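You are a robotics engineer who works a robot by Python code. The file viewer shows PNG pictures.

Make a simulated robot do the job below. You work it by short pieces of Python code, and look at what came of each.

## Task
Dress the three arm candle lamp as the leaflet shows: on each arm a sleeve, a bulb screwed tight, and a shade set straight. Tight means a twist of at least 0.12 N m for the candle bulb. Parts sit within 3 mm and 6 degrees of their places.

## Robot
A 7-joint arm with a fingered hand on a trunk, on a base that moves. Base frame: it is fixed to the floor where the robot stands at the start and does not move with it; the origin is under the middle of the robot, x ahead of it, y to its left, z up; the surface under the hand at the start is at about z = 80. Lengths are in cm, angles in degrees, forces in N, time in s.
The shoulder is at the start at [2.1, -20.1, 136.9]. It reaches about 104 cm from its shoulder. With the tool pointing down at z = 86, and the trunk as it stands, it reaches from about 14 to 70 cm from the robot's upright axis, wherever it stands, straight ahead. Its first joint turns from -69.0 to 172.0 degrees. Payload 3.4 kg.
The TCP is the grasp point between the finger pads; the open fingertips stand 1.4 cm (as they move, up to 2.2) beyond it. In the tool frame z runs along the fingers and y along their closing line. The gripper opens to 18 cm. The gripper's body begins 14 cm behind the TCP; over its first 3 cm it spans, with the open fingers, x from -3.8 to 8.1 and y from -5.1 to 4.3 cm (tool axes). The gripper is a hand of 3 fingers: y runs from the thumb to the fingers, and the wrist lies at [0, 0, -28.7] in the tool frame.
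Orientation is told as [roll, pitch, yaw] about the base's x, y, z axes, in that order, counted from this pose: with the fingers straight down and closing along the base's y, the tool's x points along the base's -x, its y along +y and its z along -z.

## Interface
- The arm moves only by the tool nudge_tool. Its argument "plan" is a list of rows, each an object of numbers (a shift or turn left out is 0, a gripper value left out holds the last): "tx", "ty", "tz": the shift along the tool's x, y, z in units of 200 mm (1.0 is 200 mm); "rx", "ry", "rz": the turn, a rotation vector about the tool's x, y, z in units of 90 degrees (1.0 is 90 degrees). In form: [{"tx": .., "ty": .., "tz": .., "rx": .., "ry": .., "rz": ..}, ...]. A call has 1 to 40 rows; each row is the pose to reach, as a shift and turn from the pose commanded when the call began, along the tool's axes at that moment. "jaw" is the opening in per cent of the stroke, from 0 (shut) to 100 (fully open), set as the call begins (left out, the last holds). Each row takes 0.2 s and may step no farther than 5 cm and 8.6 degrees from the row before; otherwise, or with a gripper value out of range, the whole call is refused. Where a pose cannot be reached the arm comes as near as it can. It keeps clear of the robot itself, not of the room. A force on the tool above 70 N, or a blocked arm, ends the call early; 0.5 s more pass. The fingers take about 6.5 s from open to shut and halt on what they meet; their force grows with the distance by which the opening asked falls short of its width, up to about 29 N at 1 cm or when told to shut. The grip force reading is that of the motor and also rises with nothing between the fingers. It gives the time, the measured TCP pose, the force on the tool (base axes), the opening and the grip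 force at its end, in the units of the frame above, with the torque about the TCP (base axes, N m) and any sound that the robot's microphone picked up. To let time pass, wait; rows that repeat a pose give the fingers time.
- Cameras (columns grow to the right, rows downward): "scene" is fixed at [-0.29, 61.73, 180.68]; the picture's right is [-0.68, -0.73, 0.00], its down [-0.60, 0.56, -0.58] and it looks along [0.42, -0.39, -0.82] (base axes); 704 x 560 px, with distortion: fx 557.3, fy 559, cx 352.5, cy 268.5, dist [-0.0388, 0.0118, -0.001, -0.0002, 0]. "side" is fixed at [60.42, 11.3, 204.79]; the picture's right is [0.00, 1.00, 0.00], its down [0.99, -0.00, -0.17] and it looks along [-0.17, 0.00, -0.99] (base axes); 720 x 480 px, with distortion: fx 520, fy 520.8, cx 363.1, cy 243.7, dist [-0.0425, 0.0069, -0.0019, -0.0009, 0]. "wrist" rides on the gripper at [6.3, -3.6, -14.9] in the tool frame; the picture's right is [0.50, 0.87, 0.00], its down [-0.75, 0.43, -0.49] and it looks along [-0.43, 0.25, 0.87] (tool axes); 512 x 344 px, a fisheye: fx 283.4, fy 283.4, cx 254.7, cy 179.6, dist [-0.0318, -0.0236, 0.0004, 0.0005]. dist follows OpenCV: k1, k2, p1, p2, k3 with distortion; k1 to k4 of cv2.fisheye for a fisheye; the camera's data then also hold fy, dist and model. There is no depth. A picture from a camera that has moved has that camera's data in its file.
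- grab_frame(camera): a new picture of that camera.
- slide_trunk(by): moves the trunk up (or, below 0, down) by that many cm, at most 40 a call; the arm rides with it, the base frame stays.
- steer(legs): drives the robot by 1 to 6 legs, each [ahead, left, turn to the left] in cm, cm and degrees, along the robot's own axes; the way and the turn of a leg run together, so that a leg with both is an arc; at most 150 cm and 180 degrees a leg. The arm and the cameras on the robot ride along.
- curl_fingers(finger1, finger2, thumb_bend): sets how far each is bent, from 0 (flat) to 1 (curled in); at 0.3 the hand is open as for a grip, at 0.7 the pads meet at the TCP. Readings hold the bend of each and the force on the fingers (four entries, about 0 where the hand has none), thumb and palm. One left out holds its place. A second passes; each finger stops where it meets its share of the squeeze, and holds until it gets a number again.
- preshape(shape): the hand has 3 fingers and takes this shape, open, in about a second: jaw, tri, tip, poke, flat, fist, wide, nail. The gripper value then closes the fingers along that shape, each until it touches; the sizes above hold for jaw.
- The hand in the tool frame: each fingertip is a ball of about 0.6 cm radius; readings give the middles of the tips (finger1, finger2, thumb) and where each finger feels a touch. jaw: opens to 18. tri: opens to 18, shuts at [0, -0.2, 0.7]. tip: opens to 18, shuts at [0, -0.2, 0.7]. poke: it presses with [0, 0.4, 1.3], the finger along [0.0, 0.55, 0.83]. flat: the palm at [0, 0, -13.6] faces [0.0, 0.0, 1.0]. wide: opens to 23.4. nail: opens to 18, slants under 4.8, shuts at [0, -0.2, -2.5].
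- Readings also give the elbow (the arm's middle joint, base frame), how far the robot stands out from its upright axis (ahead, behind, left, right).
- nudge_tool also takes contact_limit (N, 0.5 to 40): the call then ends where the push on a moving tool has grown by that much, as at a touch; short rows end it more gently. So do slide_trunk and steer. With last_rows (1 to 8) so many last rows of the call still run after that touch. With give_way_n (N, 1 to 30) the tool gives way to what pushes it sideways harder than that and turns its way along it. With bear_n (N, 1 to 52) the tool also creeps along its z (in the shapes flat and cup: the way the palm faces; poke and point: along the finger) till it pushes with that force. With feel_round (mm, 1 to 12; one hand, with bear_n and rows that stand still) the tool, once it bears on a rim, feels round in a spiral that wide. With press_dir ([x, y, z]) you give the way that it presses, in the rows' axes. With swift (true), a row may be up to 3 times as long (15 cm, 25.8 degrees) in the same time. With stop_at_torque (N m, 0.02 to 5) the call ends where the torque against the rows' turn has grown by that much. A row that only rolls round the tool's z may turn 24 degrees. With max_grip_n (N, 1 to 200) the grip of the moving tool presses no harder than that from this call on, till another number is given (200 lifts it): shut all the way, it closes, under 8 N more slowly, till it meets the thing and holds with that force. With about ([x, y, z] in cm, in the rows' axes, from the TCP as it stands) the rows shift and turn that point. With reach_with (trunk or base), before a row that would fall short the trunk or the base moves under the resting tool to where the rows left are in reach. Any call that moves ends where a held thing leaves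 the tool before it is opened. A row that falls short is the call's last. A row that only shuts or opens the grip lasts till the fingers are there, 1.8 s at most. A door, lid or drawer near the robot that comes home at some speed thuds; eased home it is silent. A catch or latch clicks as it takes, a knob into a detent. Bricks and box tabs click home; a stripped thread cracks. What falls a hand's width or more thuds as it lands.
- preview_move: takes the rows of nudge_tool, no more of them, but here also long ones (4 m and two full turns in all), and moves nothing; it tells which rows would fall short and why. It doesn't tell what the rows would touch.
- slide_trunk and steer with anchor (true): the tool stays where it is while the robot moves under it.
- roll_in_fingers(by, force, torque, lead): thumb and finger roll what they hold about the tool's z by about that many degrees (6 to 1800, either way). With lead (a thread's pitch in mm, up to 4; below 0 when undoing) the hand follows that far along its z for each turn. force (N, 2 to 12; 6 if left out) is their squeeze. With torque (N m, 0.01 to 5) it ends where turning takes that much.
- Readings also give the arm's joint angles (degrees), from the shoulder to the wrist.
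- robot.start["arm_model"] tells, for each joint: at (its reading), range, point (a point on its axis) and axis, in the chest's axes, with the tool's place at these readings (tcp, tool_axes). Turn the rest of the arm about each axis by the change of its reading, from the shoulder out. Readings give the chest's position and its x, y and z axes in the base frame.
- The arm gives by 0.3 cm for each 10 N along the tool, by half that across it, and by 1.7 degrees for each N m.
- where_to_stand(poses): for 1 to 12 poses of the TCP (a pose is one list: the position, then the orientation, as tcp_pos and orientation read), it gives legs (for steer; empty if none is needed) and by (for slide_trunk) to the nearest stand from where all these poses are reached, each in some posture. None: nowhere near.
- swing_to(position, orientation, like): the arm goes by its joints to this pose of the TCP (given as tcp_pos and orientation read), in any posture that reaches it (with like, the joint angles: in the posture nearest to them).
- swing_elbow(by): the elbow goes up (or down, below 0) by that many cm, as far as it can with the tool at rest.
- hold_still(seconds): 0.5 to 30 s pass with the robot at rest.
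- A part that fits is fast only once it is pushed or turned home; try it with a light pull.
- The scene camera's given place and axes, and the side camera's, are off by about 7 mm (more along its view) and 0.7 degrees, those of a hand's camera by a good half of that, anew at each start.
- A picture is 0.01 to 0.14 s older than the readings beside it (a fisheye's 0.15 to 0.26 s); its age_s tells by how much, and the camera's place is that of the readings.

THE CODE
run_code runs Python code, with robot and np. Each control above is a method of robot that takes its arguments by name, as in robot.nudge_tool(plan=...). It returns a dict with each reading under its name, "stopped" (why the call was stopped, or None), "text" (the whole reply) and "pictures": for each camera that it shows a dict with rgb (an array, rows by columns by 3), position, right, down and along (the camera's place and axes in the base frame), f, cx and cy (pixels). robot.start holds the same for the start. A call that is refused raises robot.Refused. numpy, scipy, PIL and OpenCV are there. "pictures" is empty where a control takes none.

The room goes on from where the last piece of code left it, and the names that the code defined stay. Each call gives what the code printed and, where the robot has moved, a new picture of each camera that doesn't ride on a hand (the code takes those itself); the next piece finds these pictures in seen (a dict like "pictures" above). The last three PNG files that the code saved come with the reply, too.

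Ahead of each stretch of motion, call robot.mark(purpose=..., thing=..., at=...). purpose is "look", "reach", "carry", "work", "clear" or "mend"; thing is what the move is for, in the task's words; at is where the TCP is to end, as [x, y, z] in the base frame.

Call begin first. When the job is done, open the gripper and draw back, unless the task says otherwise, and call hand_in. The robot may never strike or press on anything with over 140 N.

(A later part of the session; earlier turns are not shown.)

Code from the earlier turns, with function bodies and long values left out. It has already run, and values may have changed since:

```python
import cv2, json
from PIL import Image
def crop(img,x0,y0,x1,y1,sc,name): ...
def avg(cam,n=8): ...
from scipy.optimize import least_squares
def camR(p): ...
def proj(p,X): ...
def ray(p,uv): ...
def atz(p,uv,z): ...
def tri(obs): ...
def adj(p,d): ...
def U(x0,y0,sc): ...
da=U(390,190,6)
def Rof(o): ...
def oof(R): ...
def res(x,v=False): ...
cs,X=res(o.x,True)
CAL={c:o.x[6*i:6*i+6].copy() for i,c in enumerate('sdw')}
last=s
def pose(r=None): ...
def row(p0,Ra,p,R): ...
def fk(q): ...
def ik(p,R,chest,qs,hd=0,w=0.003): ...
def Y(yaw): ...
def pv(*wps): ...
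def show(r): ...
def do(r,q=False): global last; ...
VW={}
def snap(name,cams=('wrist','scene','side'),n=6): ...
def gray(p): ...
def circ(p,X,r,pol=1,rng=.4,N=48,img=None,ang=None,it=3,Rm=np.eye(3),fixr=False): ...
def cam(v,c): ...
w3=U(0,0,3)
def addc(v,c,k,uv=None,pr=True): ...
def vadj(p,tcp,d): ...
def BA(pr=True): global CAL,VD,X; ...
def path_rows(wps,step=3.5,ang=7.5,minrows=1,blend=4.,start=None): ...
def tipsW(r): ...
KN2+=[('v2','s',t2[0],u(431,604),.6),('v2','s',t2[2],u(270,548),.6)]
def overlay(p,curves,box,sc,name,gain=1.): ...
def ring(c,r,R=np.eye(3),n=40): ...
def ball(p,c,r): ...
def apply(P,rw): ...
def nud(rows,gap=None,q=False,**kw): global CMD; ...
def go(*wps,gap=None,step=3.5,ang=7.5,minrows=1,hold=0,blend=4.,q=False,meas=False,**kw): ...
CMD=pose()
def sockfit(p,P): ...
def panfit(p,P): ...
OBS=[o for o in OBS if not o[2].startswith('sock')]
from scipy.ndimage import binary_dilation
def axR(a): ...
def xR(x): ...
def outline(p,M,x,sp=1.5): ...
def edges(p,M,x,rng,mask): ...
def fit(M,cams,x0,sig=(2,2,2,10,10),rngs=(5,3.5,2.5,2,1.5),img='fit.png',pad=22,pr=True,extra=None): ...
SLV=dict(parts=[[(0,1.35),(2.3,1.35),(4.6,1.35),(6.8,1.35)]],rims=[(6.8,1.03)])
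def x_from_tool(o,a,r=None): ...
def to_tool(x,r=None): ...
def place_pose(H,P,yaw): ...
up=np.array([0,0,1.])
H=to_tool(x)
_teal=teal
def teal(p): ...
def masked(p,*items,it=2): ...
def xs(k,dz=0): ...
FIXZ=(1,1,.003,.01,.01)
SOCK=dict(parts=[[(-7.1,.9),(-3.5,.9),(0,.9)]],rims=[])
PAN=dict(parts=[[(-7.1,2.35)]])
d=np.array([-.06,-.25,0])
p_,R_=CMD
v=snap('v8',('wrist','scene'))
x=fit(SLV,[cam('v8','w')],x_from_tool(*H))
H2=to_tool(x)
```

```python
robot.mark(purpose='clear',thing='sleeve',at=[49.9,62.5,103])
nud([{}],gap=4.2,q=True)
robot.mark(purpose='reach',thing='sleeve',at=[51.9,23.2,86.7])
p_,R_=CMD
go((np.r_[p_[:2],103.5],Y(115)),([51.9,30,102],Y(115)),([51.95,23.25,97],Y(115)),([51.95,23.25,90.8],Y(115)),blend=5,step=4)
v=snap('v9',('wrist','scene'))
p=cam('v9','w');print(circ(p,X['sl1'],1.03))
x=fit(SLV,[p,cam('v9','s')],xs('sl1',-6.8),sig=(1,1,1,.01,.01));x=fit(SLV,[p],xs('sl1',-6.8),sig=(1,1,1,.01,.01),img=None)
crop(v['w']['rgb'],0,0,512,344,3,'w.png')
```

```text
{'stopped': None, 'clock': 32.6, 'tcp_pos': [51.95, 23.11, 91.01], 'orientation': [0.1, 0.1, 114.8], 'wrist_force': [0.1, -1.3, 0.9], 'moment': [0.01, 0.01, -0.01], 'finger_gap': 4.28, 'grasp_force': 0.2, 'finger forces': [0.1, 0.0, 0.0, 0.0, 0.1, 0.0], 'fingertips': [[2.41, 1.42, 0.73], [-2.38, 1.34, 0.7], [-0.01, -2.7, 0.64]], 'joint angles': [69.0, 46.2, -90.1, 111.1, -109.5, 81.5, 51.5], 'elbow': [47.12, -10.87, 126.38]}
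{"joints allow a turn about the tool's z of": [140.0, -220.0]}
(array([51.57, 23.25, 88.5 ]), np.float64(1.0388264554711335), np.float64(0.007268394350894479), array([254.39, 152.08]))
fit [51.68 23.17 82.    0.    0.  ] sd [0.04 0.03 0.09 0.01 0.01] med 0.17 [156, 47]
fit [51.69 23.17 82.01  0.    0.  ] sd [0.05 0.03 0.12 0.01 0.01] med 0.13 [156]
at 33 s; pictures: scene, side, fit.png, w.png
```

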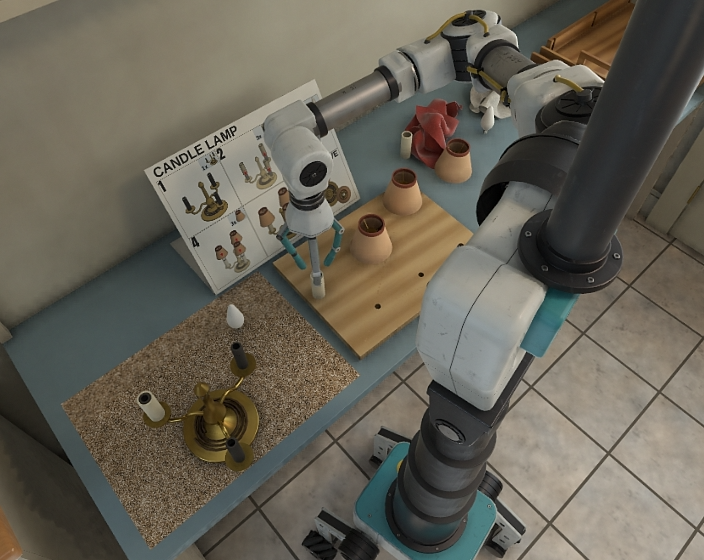

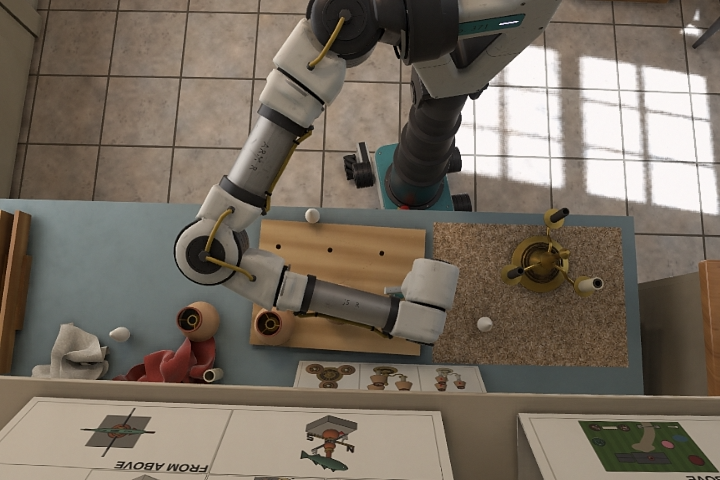

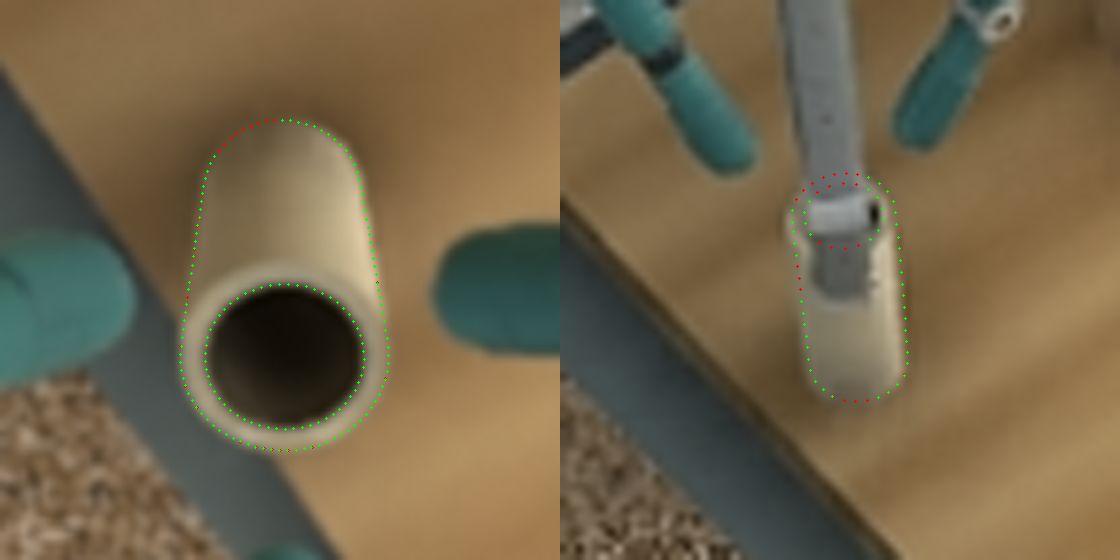

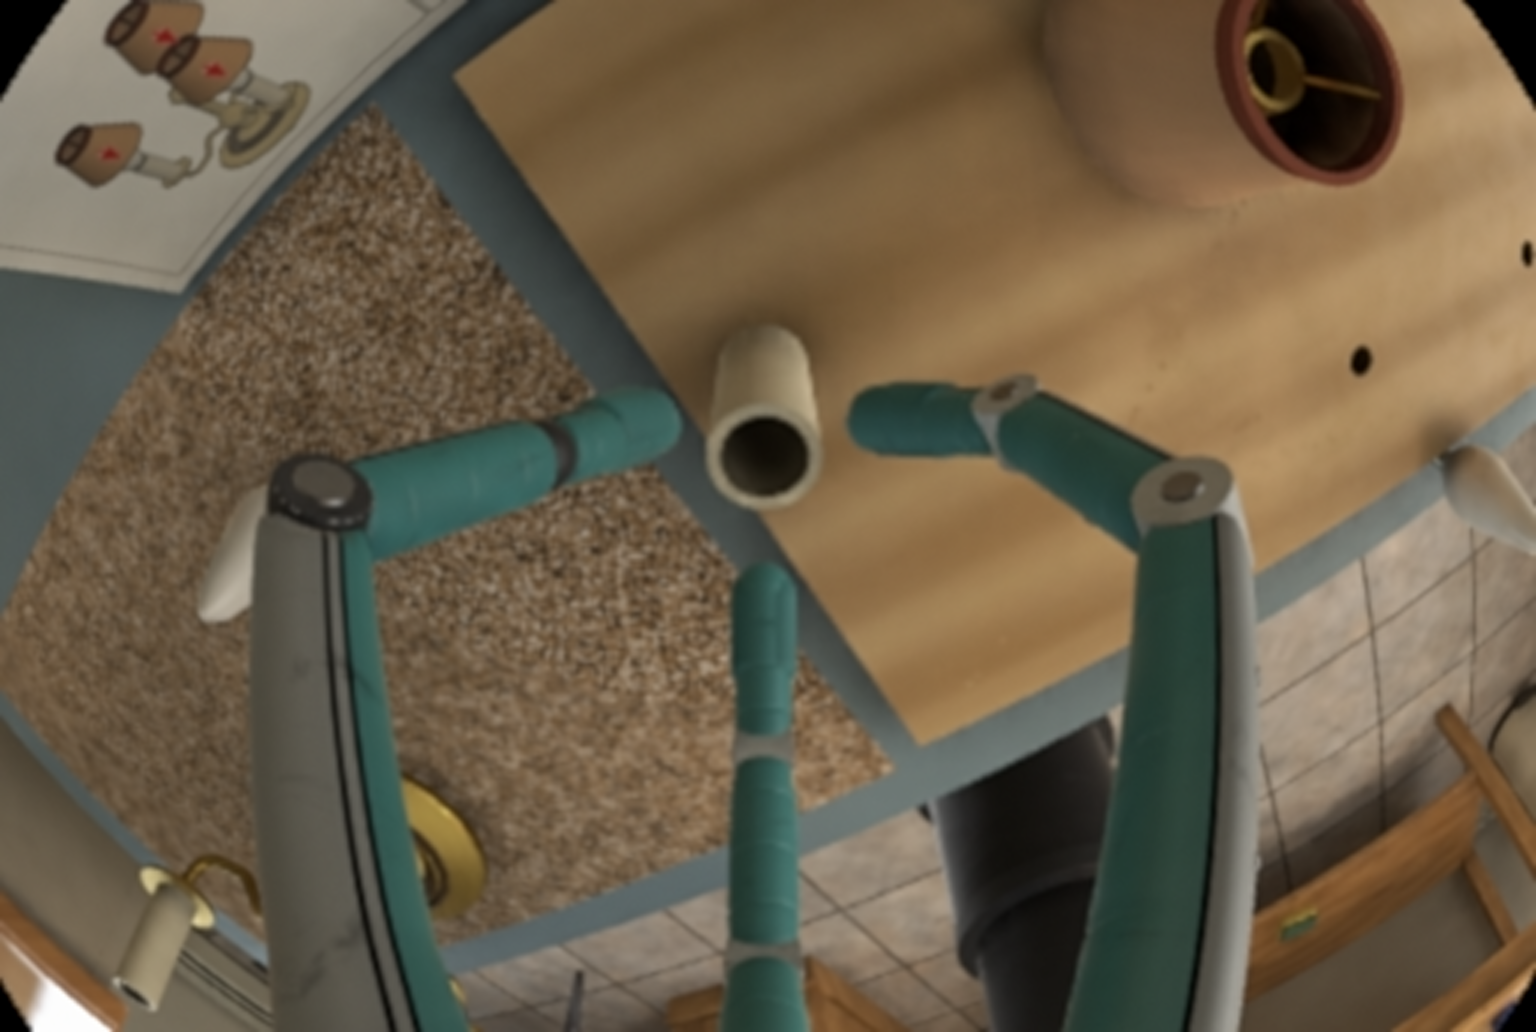

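```python
import inspect
X['bc4']=atz(cam('v0','d'),da(215,238),81.64);X['mat2']=atz(cam('v0','d'),da(264,194),80.1);X['mat3']=atz(cam('v0','d'),da(1432,1063),80.1)
OBS+=[('v0','d','bc4',da(215,238),.6),('v0','d','mat2',da(264,194),.7),('v0','d','mat3',da(1432,1063),.7),
('v9','w','bc2',w3(452,75),.6),('v9','w','mat1',w3(374,103),1),('v9','w','bc4',w3(920,746),.7),('v9','w','mat2',w3(893,768),1),
('v6','w','mat3',w3(315,147),.7),('v6','w','mat2',w3(1423,243),1),('v6','w','bc4',w3(1450,201),.8),('v8','w','mat3',w3(213,177),.7),('v8','w','mat2',w3(1518,297),1.2),
('v5','w','mat2',w3(1163,90),.8),('v5','w','bc4',w3(1157,29),1)]
for k,uv in dict(sl1=w3(765,456),h3=w3(1361,360),h2=w3(1527,254)).items(): addc('v9','w',k,uv)
for k in 'ABC': X['pan'+k]=X['sock'+k]-6.9*up
for v_,ks in (('v6','A'),('v7','A'),('v8','AB')):
    for k in ks:
        o=sockfit(cam(v_,'w'),X['sock'+k]+([0,-.25,0] if k=='B' else 0));print(v_,k,o);OBS.append((v_,'w','sock'+k,o[3],.2))
for v_,c,ks in (('v0','s','ABC'),('v0','d','BC'),('v5','w','ABC'),('v6','w','AB'),('v7','w','A'),('v8','w','A')):
    for k in ks:
        o=panfit(cam(v_,c),X['pan'+k]);OBS.append((v_,c,'pan'+k,o[3],.4))
VSIG=np.array([.1,.1,.1,.12,.12,.12])
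def BA(pr=True):
    global X,CAL,VD
    nm=sorted({o[2] for o in OBS});vs=sorted({o[0] for o in OBS if o[1]=='w'})
    grp={}
    for v,c,k,uv,sg in OBS: grp.setdefault((v,c),[]).append((nm.index(k),uv,sg))
    grp={g:(np.array([a[0] for a in l]),np.array([a[1] for a in l]),np.array([a[2] for a in l])[:,None]) for g,l in grp.items()}
    def f(x,fin=False):
        cal={c:x[6*i:6*i+6] for i,c in enumerate('sdw')}
        vd=x[18:18+6*len(vs)].reshape(-1,6);P=x[18+6*len(vs):].reshape(-1,3);Z=dict(zip(nm,P));r=[]
        for (v,c),(ix,uv,sg) in grp.items():
            p=adj(VW[v][c],cal[c])
            if c=='w': p=vadj(p,np.array(VW[v]['r']['tcp_pos']),vd[vs.index(v)])
            e=proj(p,P[ix])-uv;r+=list((e/sg).ravel())
            if fin and pr: print(v,c,'rms',np.sqrt((e**2).mean()).round(2),'worst',nm[ix[np.abs(e/sg).max(1).argmax()]],np.abs(e).max().round(2),vd[vs.index(v)] if c=='w' else '')
        for v,c,Pk,uv,sg in KN2: r+=list((proj(adj(VW[v][c],cal[c]),Pk+(vd[vs.index(v)][:3] if c!='w' else 0))[0]-uv)/sg)
        for g in (['sockA','sockB','sockC'],['panA','panB','panC'],['mat1','mat2','mat3'],['h1','h2','h3','bc1','bc2','bc3','bc4'],['sl2','sl3'],['sh1','sh2']):
            z=np.array([Z[k][2] for k in g]);r+=list((z-z.mean())/0.03)
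        for k in 'ABC': r+=list((Z['pan'+k]-Z['sock'+k])[:2]/.02)
        r.append(((Z['sl1'][2]-Z['sl2'][2])-(Z['sh1'][2]-Z['sh3'][2]))/0.05)
        L=np.array([np.linalg.norm(Z[a]-Z[b]) for a,b in(('sockA','sockB'),('sockB','sockC'),('sockC','sockA'))]);r+=list((L-L.mean())/0.02)
        r+=list(x[:12]/np.tile([.4,.4,.8,.45,.45,.45],2));r+=list(x[12:18]/np.array([.22,.22,.5,.25,.25,.25]))
        r+=list((vd/VSIG).ravel())
        if fin: return cal,Z,dict(zip(vs,vd))
        return np.array(r)
    o=least_squares(f,np.r_[CAL['s'],CAL['d'],CAL['w'],np.zeros(6*len(vs)),np.array([X[k] for k in nm]).ravel()],loss='soft_l1',f_scale=2)
    CAL,Z,VD=f(o.x,True);X.update(Z)
    sd=np.sqrt(np.diag(np.linalg.inv(o.jac.T@o.jac)))
    print('cost',o.cost,CAL,'sd w',sd[12:18]);
    if pr:
        for k,e in zip(nm,sd[18+6*len(vs):].reshape(-1,3)): print(k,X[k],e)
BA()
x=fit(SLV,[cam('v9','w')],xs('sl1',-6.8),sig=(1,1,1,.01,.01),img=None)
```

```text
v9 w sl1 [51.57 23.25 88.5 ] 1.039 0.008 [1.82 3.25]
v9 w h3 [39.8   3.79 81.64] 0.557 0.007 [ 88.84 -47.76]
v9 w h2 [38.96 -8.8  81.63] 0.537 0.012 [ 56.76 -33.54]
v6 A (array([46.88, 45.93, 94.5 ]), np.float64(0.5539256157854112), np.float64(0.006874221322505545), array([429.76,  62.04]))
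v7 A (array([46.81, 45.71, 94.5 ]), np.float64(0.5405813487661106), np.float64(0.008263651698409048), array([458.66,  74.15]))
v8 A (array([46.67, 45.55, 94.5 ]), np.float64(0.5224762853200342), np.float64(0.01487552694596114), array([489.38,  87.47]))
v8 B (array([49.44, 62.53, 94.48]), np.float64(0.5692421562456129), np.float64(0.007810838967917975), array([258.48, 186.07]))
v0 s rms 1.34 worst bc2 6.61 
v0 d rms 1.7 worst bc2 9.74 
v0 w rms 0.45 worst sh3 1.49 [ 0.06  0.11  0.15  0.16 -0.08 -0.04]
v1 w rms 0.37 worst h3 1.13 [-0.07 -0.15  0.05 -0.07 -0.07  0.1 ]
v2 w rms 0.5 worst h2 1.23 [ 0.09  0.03  0.1  -0.12  0.04  0.09]
v3 w rms 0.01 worst sl2 0.01 [ 0.06 -0.04 -0.03  0.    0.    0.  ]
v5 w rms 1.03 worst bc4 2.7 [-0.11 -0.18 -0.1  -0.04  0.09  0.14]
v9 w rms 19.14 worst h3 40.0 [-1.13  1.7  -4.2   8.8  -0.15 -9.54]
v6 w rms 0.57 worst mat2 1.65 [ 0.06 -0.12  0.21 -0.03  0.01 -0.06]
v8 w rms 0.25 worst mat2 0.7 [ 0.1   0.05 -0.09  0.03  0.02  0.  ]
v7 w rms 0.05 worst panA 0.1 [ 0.02 -0.03  0.    0.    0.01  0.01]
cost 1478.2547753479694 {'s': array([-0.37,  0.5 , -0.14, -0.47, -0.22, -0.45]), 'd': array([ 0.43,  0.1 , -0.6 , -0.1 , -0.  ,  0.31]), 'w': array([ 0.23, -0.11, -0.89,  0.09,  0.23,  0.09])} sd w [0.08 0.09 0.1  0.1  0.11 0.09]
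bc1 [ 32.74 -13.2   81.62] [0.1  0.1  0.13]
bc2 [62.95 24.67 81.63] [0.23 0.16 0.13]
bc3 [ 62.5  -14.81  81.63] [0.12 0.11 0.13]
bc4 [35.63 27.71 81.64] [0.17 0.21 0.13]
fin [43.32 54.92 96.14] [0.13 0.11 0.25]
h1 [39.44 -8.79 81.65] [0.08 0.08 0.12]
h2 [40.25  3.67 81.6 ] [0.08 0.08 0.13]
h3 [41.11 15.78 81.67] [0.09 0.14 0.13]
mat1 [66.26 28.22 79.87] [0.19 0.13 0.21]
mat2 [33.13 29.71 79.88] [0.16 0.16 0.21]
mat3 [68.16 75.1  79.87] [0.15 0.17 0.21]
panA [46.83 45.77 87.03] [0.08 0.08 0.15]
panB [49.51 62.52 87.04] [0.09 0.09 0.15]
panC [33.69 56.46 87.02] [0.09 0.09 0.15]
sh1 [53.15  6.19 89.25] [0.09 0.09 0.13]
sh2 [58.02 -9.16 89.25] [0.09 0.09 0.13]
sh3 [ 57.18 -27.39  87.67] [0.11 0.11 0.14]
sl1 [51.86 23.25 88.48] [0.09 0.1  0.13]
sl2 [ 42.36 -15.67  86.83] [0.08 0.08 0.12]
sl3 [ 69.53 -22.51  86.8 ] [0.1  0.1  0.12]
sockA [46.82 45.77 94.22] [0.08 0.08 0.14]
sockB [49.51 62.51 94.21] [0.09 0.09 0.14]
sockC [33.68 56.46 94.21] [0.09 0.09 0.14]
fit [51.62 23.18 81.68  0.    0.  ] sd [0.05 0.03 0.12 0.01 0.01] med 0.1 [155]
at 33 s; pictures: none, as the robot has not moved
```

```python
OBS=[(v_,c,{'h3':'h2','h2':'h1'}.get(k,k) if v_=='v9' else k,uv,sg) for v_,c,k,uv,sg in OBS]
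BA()
x=fit(SLV,[cam('v9','w')],xs('sl1',-6.8),sig=(1,1,1,.01,.01),img=None)
```

```text
v0 s rms 0.2 worst sh3 0.57 
v0 d rms 0.24 worst bc1 0.96 
v0 w rms 0.43 worst bc1 1.48 [ 0.01  0.09 -0.01  0.01 -0.09 -0.1 ]
v1 w rms 0.21 worst bc1 0.55 [-0.02 -0.02 -0.   -0.03  0.01  0.  ]
v2 w rms 0.28 worst bc1 0.7 [0.01 0.08 0.09 0.01 0.03 0.08]
v3 w rms 0.01 worst sl2 0.01 [-0.04 -0.03 -0.01  0.   -0.    0.  ]
v5 w rms 0.39 worst panC 0.85 [-0.07 -0.14 -0.01 -0.07  0.03  0.07]
v9 w rms 0.25 worst mat1 0.67 [ 0.14 -0.06 -0.11 -0.02 -0.02  0.06]
v6 w rms 0.63 worst mat2 1.44 [ 0.03 -0.04  0.23 -0.04  0.02 -0.09]
v8 w rms 0.45 worst mat2 1.37 [-0.01  0.06 -0.12  0.08 -0.01  0.  ]
v7 w rms 0.05 worst panA 0.1 [-0.03  0.03 -0.    0.01  0.01 -0.02]
cost 48.64355517557694 {'s': array([ 0.05,  0.4 , -0.23, -0.43,  0.  , -0.68]), 'd': array([ 0.22,  0.32, -0.63, -0.25, -0.15,  0.29]), 'w': array([ 0.04, -0.03, -1.14,  0.16, -0.2 , -0.02])} sd w [0.07 0.09 0.09 0.09 0.09 0.08]
bc1 [ 32.59 -13.05  81.7 ] [0.09 0.09 0.12]
bc2 [65.04 25.07 81.72] [0.11 0.09 0.12]
bc3 [ 62.4  -14.7   81.72] [0.12 0.1  0.12]
bc4 [35.19 27.   81.72] [0.11 0.1  0.12]
fin [43.3  54.94 96.41] [0.13 0.11 0.24]
h1 [39.33 -8.63 81.73] [0.07 0.07 0.12]
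h2 [40.14  3.85 81.72] [0.07 0.07 0.12]
h3 [40.92 16.33 81.72] [0.07 0.07 0.12]
mat1 [66.73 28.25 79.82] [0.13 0.11 0.19]
mat2 [32.81 29.31 79.83] [0.13 0.11 0.19]
mat3 [68.1  75.22 79.83] [0.14 0.16 0.19]
panA [46.81 45.78 87.37] [0.08 0.08 0.14]
panB [49.51 62.54 87.37] [0.09 0.09 0.14]
panC [33.67 56.51 87.36] [0.09 0.08 0.14]
sh1 [53.07  6.3  89.38] [0.08 0.08 0.12]
sh2 [57.92 -9.05 89.36] [0.09 0.09 0.12]
sh3 [ 57.07 -27.27  87.7 ] [0.1  0.1  0.13]
sl1 [51.78 23.15 88.57] [0.08 0.07 0.12]
sl2 [ 42.29 -15.53  86.85] [0.07 0.07 0.11]
sl3 [ 69.43 -22.4   86.83] [0.1  0.09 0.12]
sockA [46.81 45.78 94.51] [0.08 0.08 0.13]
sockB [49.51 62.54 94.5 ] [0.09 0.09 0.13]
sockC [33.66 56.5  94.51] [0.09 0.08 0.13]
fit [51.68 23.18 81.99  0.    0.  ] sd [0.05 0.03 0.11 0.01 0.01] med 0.13 [156]
at 33 s; pictures: none, as the robot has not moved
```

```python
def rel(p,R=None):
    # a pose in the frame of the present readings -> the commanded frame
    return np.array(p)+CMD[0]-pose()[0]
def grasp_at(P,yaw,off=(-.03,.2,0)): return rel(np.array(P)-Y(yaw)@np.array(off)),Y(yaw)
g=grasp_at(np.array([51.67,23.19,81.95])+5*up,115)
go(g,gap=3.8,minrows=6,q=True)
nud([{}],gap=0,max_grip_n=7.5)
assert min(last['finger forces'][i] for i in (0,1,4))>2
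robot.mark(purpose='carry',thing='sleeve',at=[33.7,56.5,92.5])
H=(np.array([-.05,.28,4.85]),np.array([0,.01,-1]))
pC,RC=place_pose(H,X['sockC']+1.6*up,115)
go((np.r_[g[0][:2],104],Y(115)),([38,44,105],Y(115)),(pC+3.5*up,RC),(pC,RC),blend=5)
def check(name,M,k,H,static=None):
    v=snap(name,('wrist','scene'))
    xw=fit(M,[cam(name,'w')],x_from_tool(*H),img=None);Hn=to_tool(xw);print('in hand',Hn[0],Hn[1]*57.3)
    xs_=fit(M,[cam(name,'s')],xw,sig=(2,2,.02,.05,.05),img=None)
    fit(M,[cam(name,'w'),cam(name,'s')],xw)
    return xw,xs_,Hn
xw,xsn,H=check('v10',SLV,'C',H)
SOCK=dict(parts=[[(-6.85,.93),(-3.5,.93),(0,.93)]],rims=[])
def sockpos(name,k,M,xw):
    p=masked(cam(name,'w'),(M,xw))
    a=fit(SOCK,[p],xs('sock'+k),sig=FIXZ,img='a.png')
    print('pan',panfit(p,X['pan'+k]),'known',X['sock'+k]);return a
a=sockpos('v10','C',SLV,xw);print('offset wrist',(a-xw)[:3],'scene',X['sockC']-xsn[:3])
```

```text
{'stopped': None, 'clock': 35.7, 'tcp_pos': [51.96, 23.32, 86.87], 'orientation': [0.1, 0.1, 114.8], 'wrist_force': [-0.9, -0.8, -0.3], 'moment': [0.01, 0.03, 0.0], 'finger_gap': 2.07, 'grasp_force': 7.7, 'finger forces': [7.5, 6.3, 0.0, 0.1, 7.9, 0.0], 'fingertips': [[1.47, 1.16, 0.72], [-1.48, 0.86, 0.72], [-0.05, -1.46, 0.75]], 'joint angles': [65.5, 44.9, -91.5, 108.1, -113.0, 78.3, 51.0], 'elbow': [46.49, -10.28, 124.39]}
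{'mean force': [-0.15, -0.09, -0.02], 'touch': [[1.2, 0.79, 0.73], [-1.25, 0.71, 0.7], [0.15, -1.12, 0.66]], "joints allow a turn about the tool's z of": [130.0, -230.0]}
{'stopped': None, 'clock': 40.6, 'tcp_pos': [34.02, 56.7, 101.01], 'orientation': [0.7, -0.2, 115.0], 'wrist_force': [0.4, 0.3, -0.3], 'moment': [0.0, -0.01, 0.01], 'finger_gap': 2.09, 'grasp_force': 7.4, 'finger forces': [7.8, 6.6, 0.0, 0.1, 8.1, 0.0], 'fingertips': [[1.56, 0.97, 0.65], [-1.44, 0.86, 0.71], [-0.05, -1.46, 0.75]], 'joint angles': [77.5, -9.5, -89.7, 92.5, -101.8, 92.9, 86.7], 'elbow': [50.15, 24.89, 128.62]}
{'touch': [[1.27, 0.83, 0.7], [-1.1, 0.67, 0.71], [0.05, -1.13, 0.64]], "joints allow a turn about the tool's z of": [90.0, -260.0]}
fit [33.83 56.74 95.98  0.4  -0.77] sd [0.04 0.03 0.08 0.31 0.28] med 0.18 [174]
in hand [-0.1   0.1   5.04] [  0.67   0.66 -57.29]
fit [33.79 56.63 95.98  0.4  -0.77] sd [0.04 0.03 0.02 0.05 0.05] med 0.1 [67]
fit [33.81 56.72 95.98  0.55 -0.69] sd [0.03 0.03 0.04 0.27 0.27] med 0.23 [178, 60]
fit [33.83 56.55 94.51  0.    0.  ] sd [0.05 0.04 0.   0.01 0.01] med 0.14 [38]
pan (array([33.77, 56.63, 87.36]), np.float64(2.4118692620003084), np.float64(0.027971002803805052), array([255.39, 108.09])) known [33.66 56.5  94.51]
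offset wrist [-0.   -0.18 -1.47] scene [-0.14 -0.13 -1.47]
at 41 s; pictures: scene, side, fit.png, a.png
```

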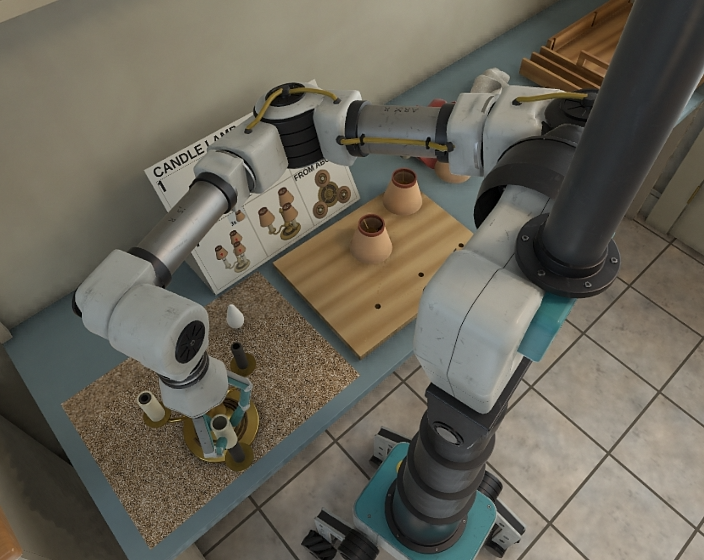

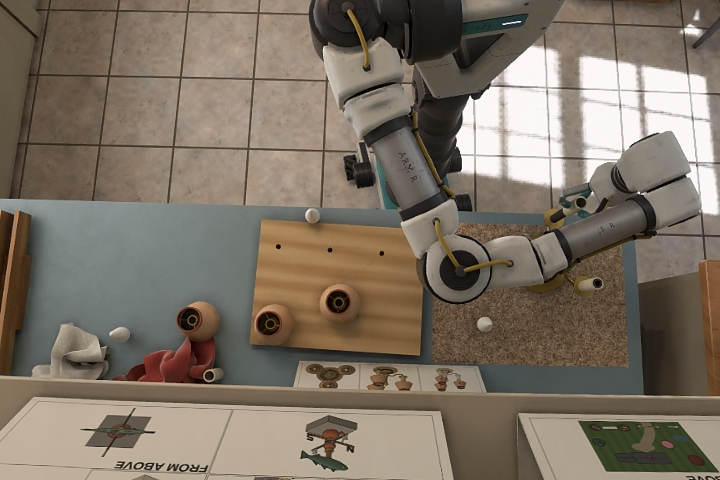

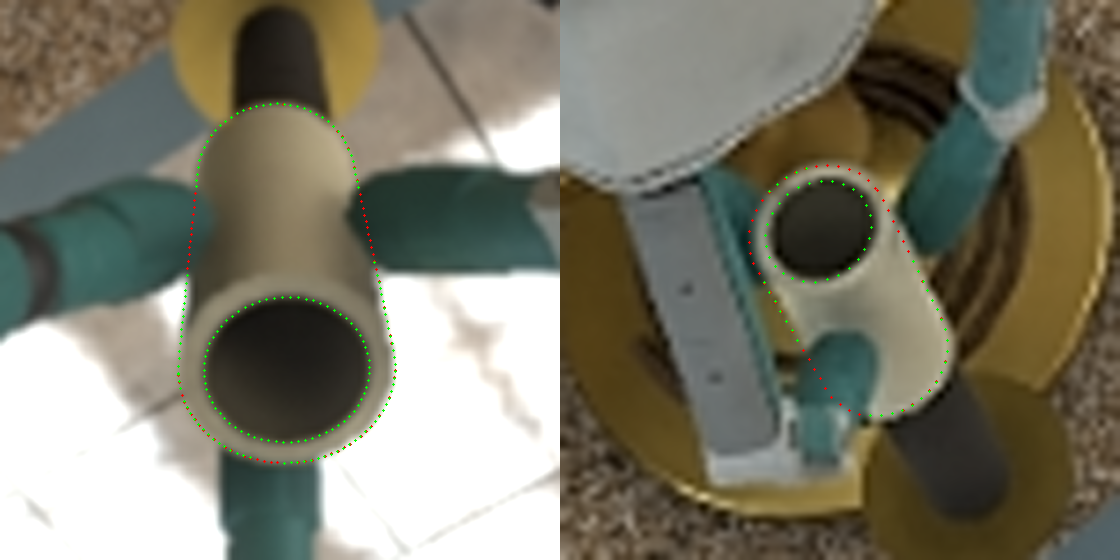

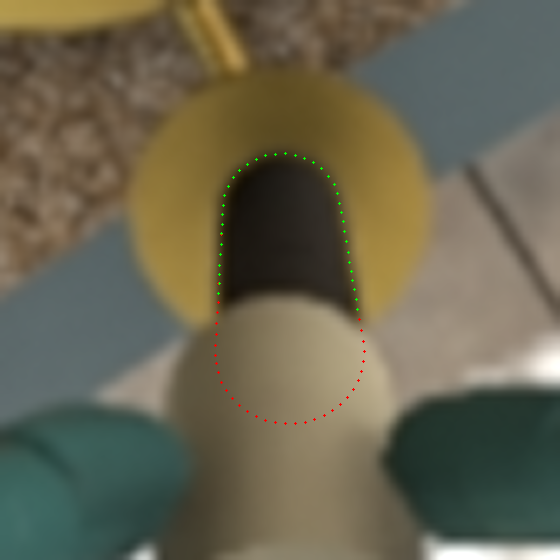

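```python
def corrected(xw,d,k=1.):
    # commanded pose that makes the part upright about its origin and shifts it by d
    Q=xR(np.r_[xw[:3],xw[3:]*k]).T;pm,Rm=pose()
    return rel(xw[:3]+Q@(pm-xw[:3])+np.r_[d[0],d[1],0]),Q@CMD[1]
p_,R_=corrected(xw,(-.07,-.14))
go((p_-.7*up,R_),(p_-8.9*up,R_),step=.48,blend=.3,contact_limit=2.5)
v=snap('v11',('wrist','scene'))
x=fit(SLV,[cam('v11','w'),cam('v11','s')],x_from_tool(*H));H2=to_tool(x);print(H2[0],H2[1]*57.3)
```

```text
{'stopped': "stopped in row 21: the force on the tool changed by as much as was asked; the commanded pose now lies on the row's line, as far along as the tool got", 'clock': 45.4, 'tcp_pos': [33.96, 56.53, 92.48], 'orientation': [0.7, 1.0, 115.0], 'wrist_force': [0.7, 2.4, 1.2], 'moment': [0.06, -0.03, -0.01], 'finger_gap': 2.17, 'grasp_force': 7.6, 'finger forces': [8.0, 6.5, 0.1, 0.0, 9.0, 0.0], 'fingertips': [[1.56, 0.97, 0.65], [-1.44, 0.93, 0.61], [-0.05, -1.46, 0.75]], 'joint angles': [71.8, -9.9, -96.8, 88.5, -107.6, 87.3, 85.2], 'elbow': [48.99, 25.2, 124.72]}
{'touch': [[1.25, 0.71, 0.71], [-1.11, 0.78, 0.73], [0.18, -1.17, 0.71]], "joints allow a turn about the tool's z of": [100.0, -260.0], 'stopped in row 21': "the force on the tool changed by as much as was asked; the commanded pose now lies on the row's line, as far along as the tool got"}
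CMD reset
fit [33.6  56.4  87.55 -0.16  0.03] sd [0.04 0.03 0.04 0.32 0.23] med 0.16 [171, 57]
[-0.12  0.32  4.93] [  0.91   0.83 -57.29]
at 45 s; pictures: scene, side, fit.png
```

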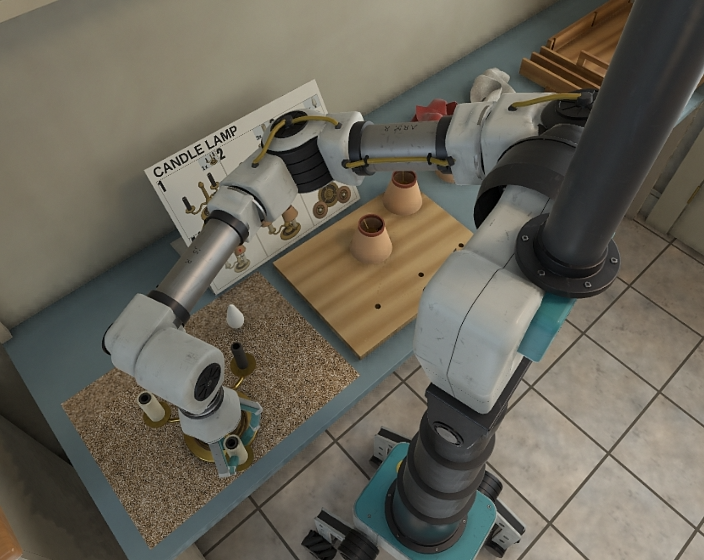

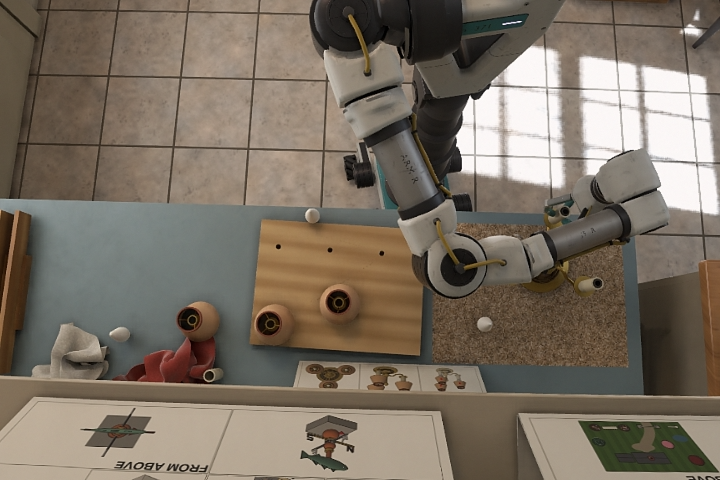

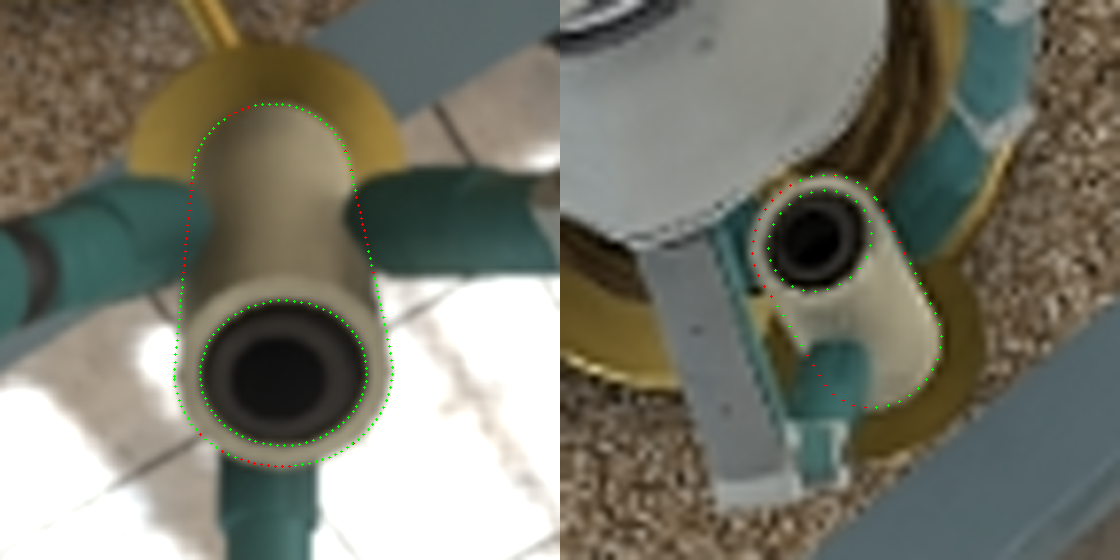

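```python
p_,R_=CMD
wps=[(np.r_[p_[:2],104],Y(115)),([52,15,104],Y(110)),([63,-15,101],Y(110)),([69.6,-22.3,96],Y(110)),([69.6,-22.3,90],Y(110))]
r=pv(*wps,([69.6,-22.3,85],Y(110)))
if 'every row' in r['text']:
    robot.mark(purpose='clear',thing='sleeve',at=[34,56.5,104])
    nud([{}],gap=4.2,q=True)
    robot.mark(purpose='reach',thing='sleeve',at=[69.6,-22.3,86])
    go(*wps,blend=5,step=4.3)
    v=snap('v12')
    p=cam('v12','w');print(circ(p,X['sl3'],1.03))
    x=fit(SLV,[p],xs('sl3',-6.8),sig=(1,1,.2,.01,.01))
    crop(v['w']['rgb'],0,0,512,344,3,'w.png')
```

```text
every row is in reach

{'stopped': None, 'clock': 52.5, 'tcp_pos': [69.62, -22.43, 90.06], 'orientation': [-0.2, -0.2, 110.3], 'wrist_force': [-0.3, -0.6, -0.2], 'moment': [0.0, 0.01, 0.0], 'finger_gap': 4.11, 'grasp_force': 0.1, 'finger forces': [0.1, 0.1, 0.1, 0.0, 0.0, 0.0], 'fingertips': [[2.36, 1.41, 0.77], [-2.2, 1.38, 0.74], [-0.1, -2.7, 0.78]], 'joint angles': [67.1, 72.3, -87.3, 60.0, -86.4, 69.7, -23.2], 'elbow': [35.49, -23.25, 131.03]}
{"joints allow a turn about the tool's z of": [190.0, -140.0]}
(array([ 69.39, -22.36,  86.83]), np.float64(1.0219619816916314), np.float64(0.008378710501867335), array([255.55, 145.99]))
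fit [ 69.4  -22.38  80.07   0.     0.  ] sd [0.04 0.03 0.11 0.01 0.01] med 0.11 [150]
at 53 s; pictures: scene, side, fit.png, w.png
```

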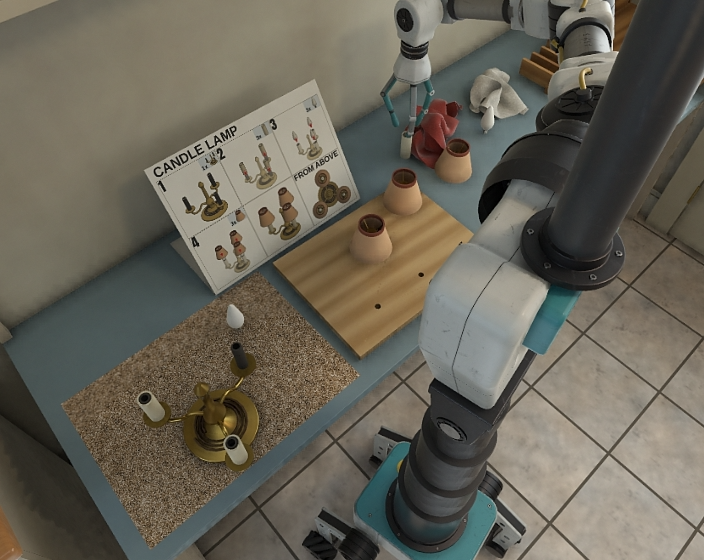

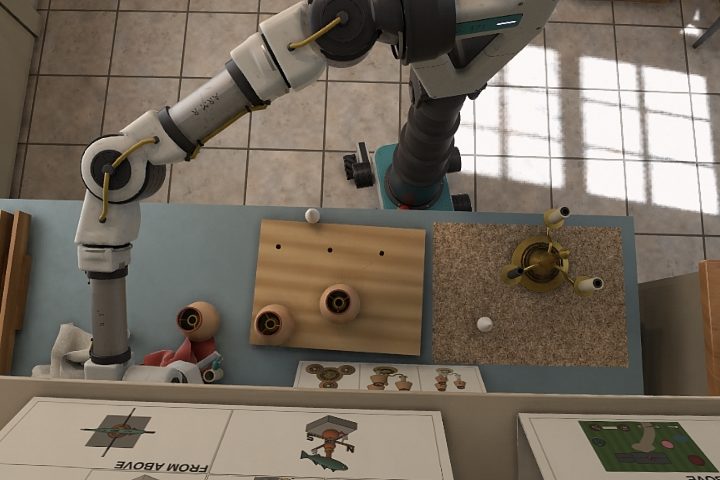

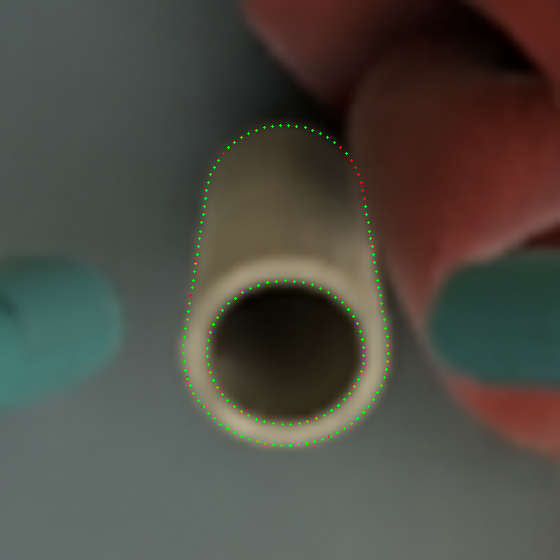

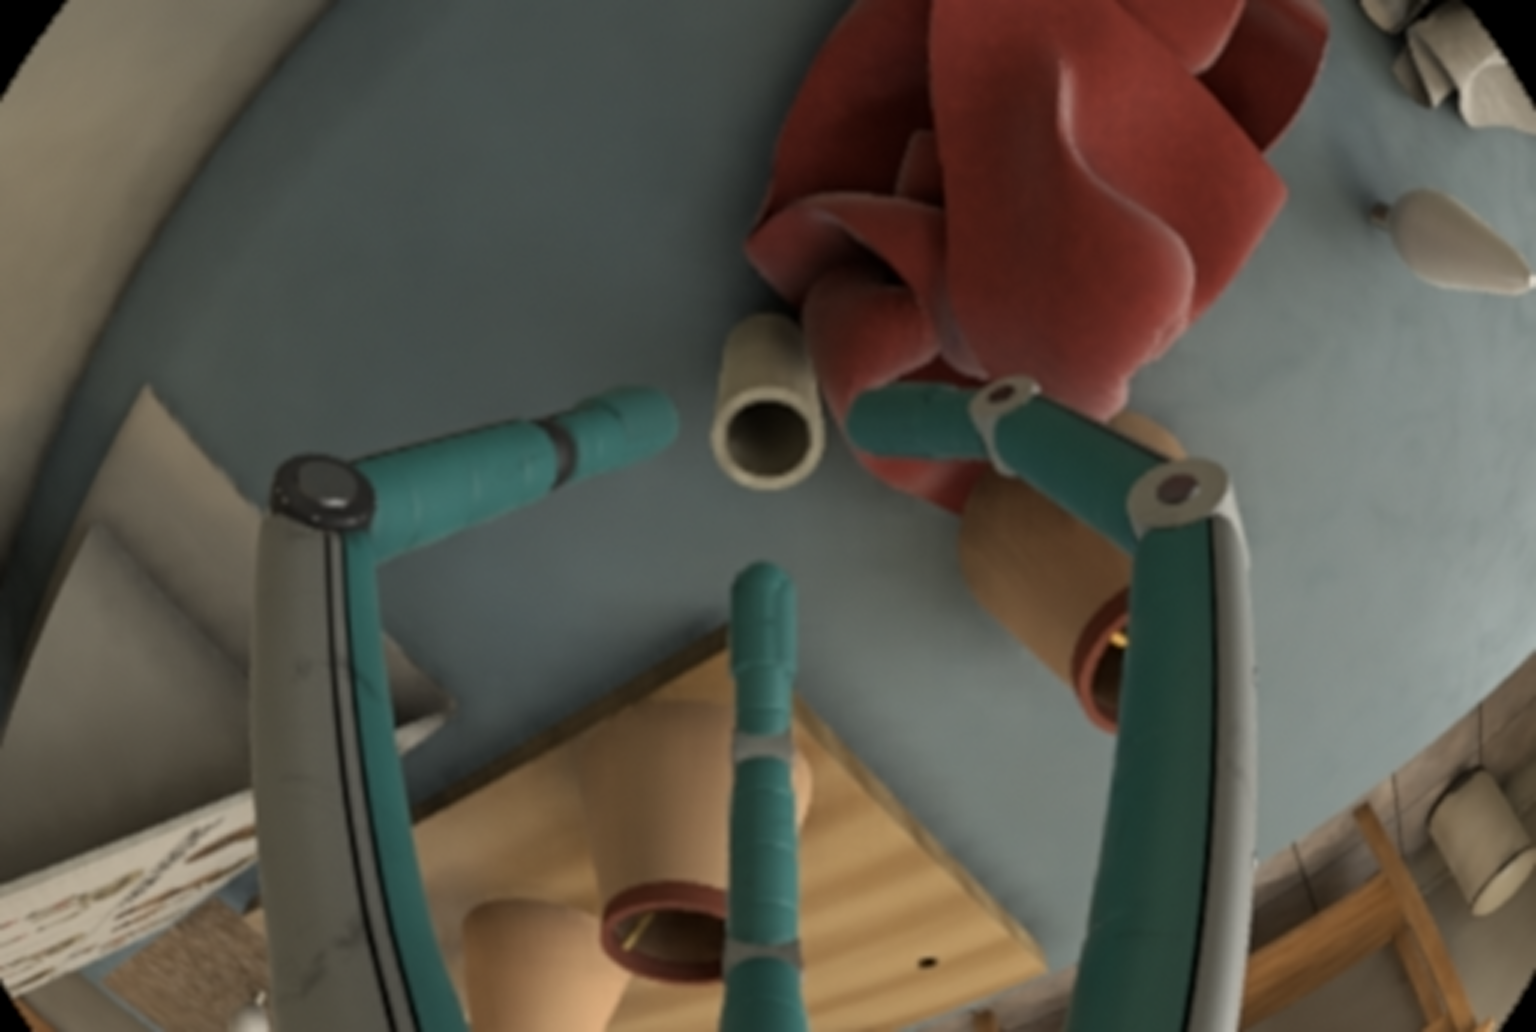

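```python
pw=cam('v12','w');ps=cam('v0','s');pd=cam('v0','d');pw0=cam('v0','w')
def ortho(p,z,x0,x1,y0,y1,sc=30):
    yy,xx=np.meshgrid(np.arange(y0,y1,1/sc),np.arange(x0,x1,1/sc));uv=proj(p,np.c_[xx.ravel(),yy.ravel(),np.full(xx.size,z)]).astype(np.float32)
    return cv2.remap(p['rgb'],uv[:,0].reshape(xx.shape),uv[:,1].reshape(xx.shape),cv2.INTER_CUBIC)
rows_=[np.hstack([ortho(p,z,58,76,-36,-18,18)*1.4 for p in (pw,pd,ps,pw0)]) for z in (82.5,84,85.5,87)]
Image.fromarray(np.clip(np.vstack(rows_),0,255).astype(np.uint8)).save('a.png')
```

```text
at 53 s; pictures: a.png
```

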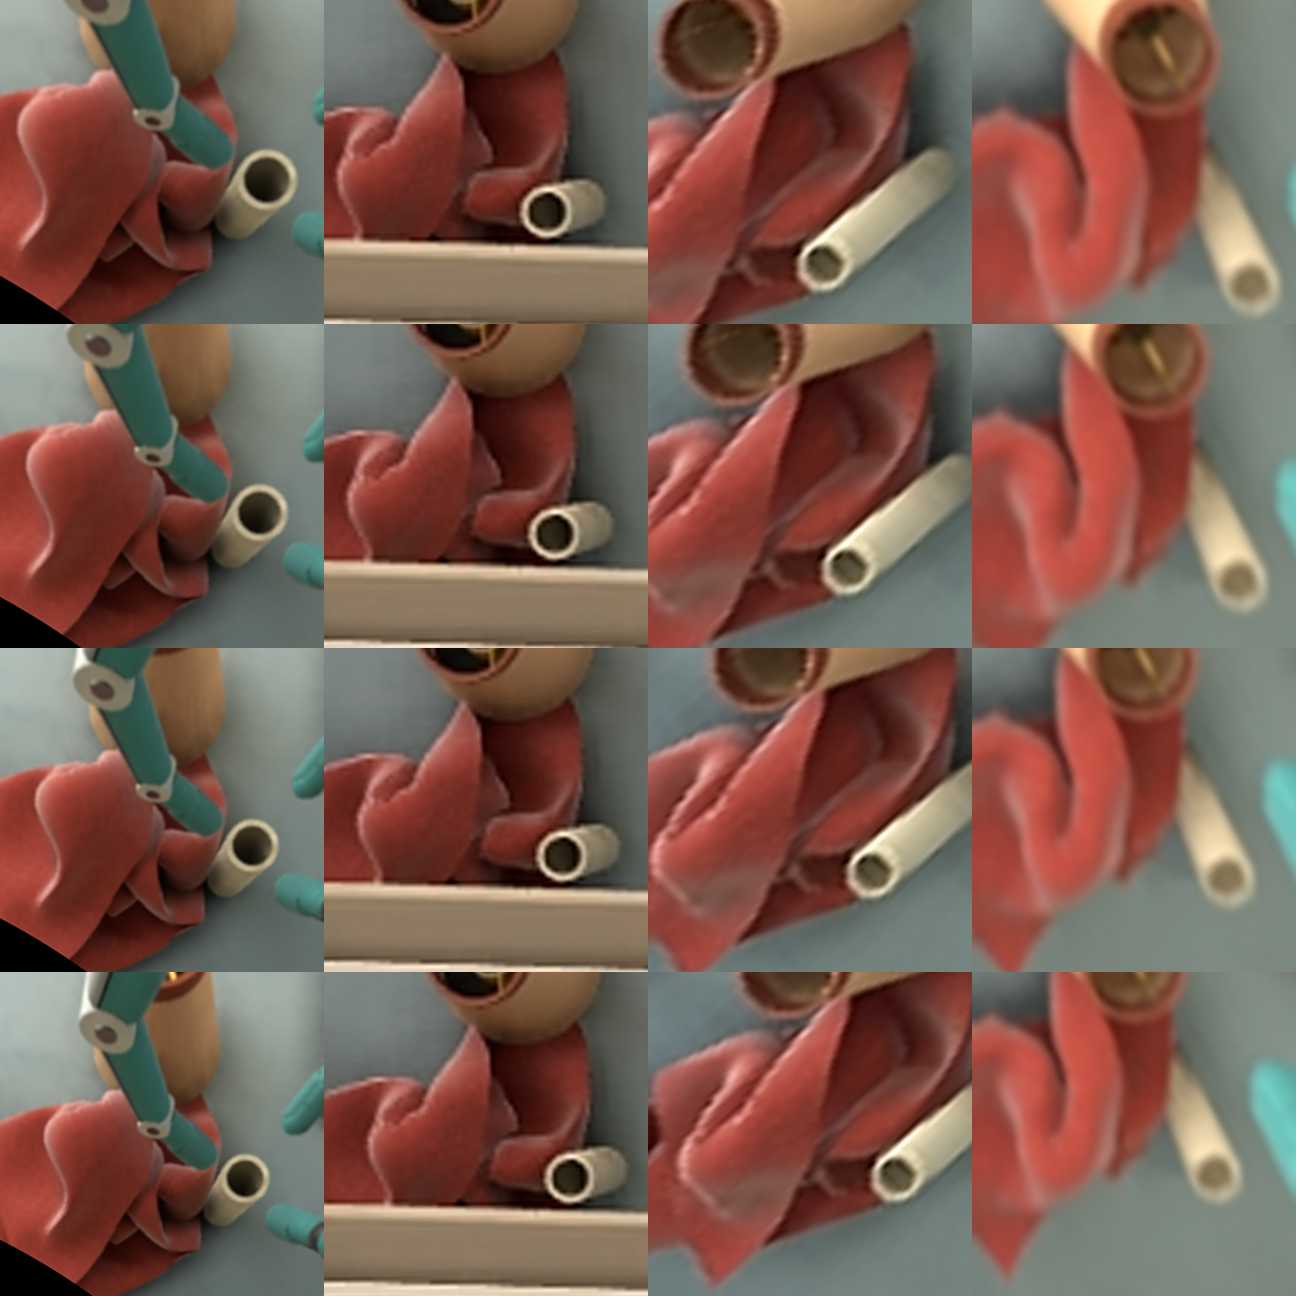

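```python
g=grasp_at(np.array([69.4,-22.38,80.05])+6.1*up,125)
go(g,gap=3.7,step=.5,contact_limit=2)
assert not last['stopped']
nud([{}],gap=0,max_grip_n=7.5)
assert min(last['finger forces'][i] for i in (0,1,4))>2
robot.mark(purpose='carry',thing='sleeve',at=[46.8,45.8,93.6])
H=(np.array([-.05,.22,6.1]),np.array([0,.005,-1]))
pA,RA=place_pose(H,X['sockA']+1.6*up,115)
go((np.r_[g[0][:2],98],Y(125)),([60,-10,104],Y(122)),([48,36,106],Y(115)),(pA+3.5*up,RA),(pA,RA),blend=5,step=4)
xw,xsn,H=check('v13',SLV,'A',H)
a=sockpos('v13','A',SLV,xw);print('offset wrist',(a-xw)[:3],'scene',X['sockA']-xsn[:3])
```

```text
{'stopped': None, 'clock': 55.6, 'tcp_pos': [69.65, -22.26, 86.2], 'orientation': [-0.1, -0.1, 124.8], 'wrist_force': [0.5, 0.6, 0.2], 'moment': [0.0, 0.01, 0.01], 'finger_gap': 3.76, 'grasp_force': 0.0, 'finger forces': [0.0, 0.1, 0.1, 0.0, 0.1, 0.1], 'fingertips': [[2.09, 1.16, 0.71], [-2.07, 1.18, 0.75], [-0.01, -2.5, 0.72]], 'joint angles': [63.2, 69.9, -87.3, 56.9, -85.3, 65.8, -39.0], 'elbow': [36.31, -22.87, 129.39]}
{"joints allow a turn about the tool's z of": [210.0, -130.0]}
{'stopped': None, 'clock': 57.1, 'tcp_pos': [69.65, -22.26, 86.2], 'orientation': [-0.1, -0.1, 124.9], 'wrist_force': [-0.1, -0.5, 0.3], 'moment': [-0.02, -0.01, 0.0], 'finger_gap': 2.35, 'grasp_force': 7.5, 'finger forces': [6.8, 6.6, 0.0, 0.1, 6.4, 0.0], 'fingertips': [[1.5, 0.93, 0.69], [-1.6, 0.85, 0.7], [0.06, -1.49, 0.56]], 'joint angles': [63.2, 69.9, -87.3, 56.9, -85.3, 65.8, -39.0], 'elbow': [36.31, -22.87, 129.39]}
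{'mean force': [-0.08, -0.16, -0.01], 'touch': [[1.08, 0.69, 0.76], [-1.16, 0.8, 0.7], [-0.12, -1.16, 0.75]], "joints allow a turn about the tool's z of": [210.0, -130.0]}
{'stopped': None, 'clock': 63.5, 'tcp_pos': [46.93, 45.78, 102.41], 'orientation': [0.3, 0.2, 115.1], 'wrist_force': [0.2, 0.5, 0.8], 'moment': [0.0, 0.0, -0.05], 'finger_gap': 2.32, 'grasp_force': 7.6, 'finger forces': [6.8, 7.2, 0.0, 0.1, 6.1, 0.1], 'fingertips': [[1.5, 0.93, 0.69], [-1.6, 0.85, 0.7], [-0.01, -1.59, 0.7]], 'joint angles': [80.5, 11.9, -87.6, 98.5, -99.1, 92.2, 71.2], 'elbow': [53.98, 10.97, 130.32]}
{'touch': [[1.1, 0.7, 0.73], [-1.14, 0.72, 0.71], [-0.1, -1.24, 0.69]], "joints allow a turn about the tool's z of": [110.0, -240.0]}
fit [46.78 45.54 96.2  -0.44  2.04] sd [0.04 0.03 0.08 0.3  0.26] med 0.08 [153]
in hand [0.13 0.2  6.22] [ -1.83  -0.17 -57.27]
fit [46.83 45.65 96.2  -0.44  2.04] sd [0.05 0.04 0.02 0.05 0.05] med 0.18 [56]
fit [46.78 45.55 96.19 -0.43  2.01] sd [0.03 0.02 0.05 0.28 0.23] med 0.14 [152, 57]
fit [46.82 45.56 94.51  0.    0.  ] sd [0.05 0.04 0.   0.01 0.01] med 0.13 [34]
pan (array([46.68, 45.78, 87.37]), np.float64(2.494869525707183), np.float64(0.045359650279672585), array([253.4 , 106.04])) known [46.81 45.78 94.51]
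offset wrist [ 0.04  0.02 -1.69] scene [-0.02  0.13 -1.69]
at 64 s; pictures: scene, side, fit.png, a.png
```

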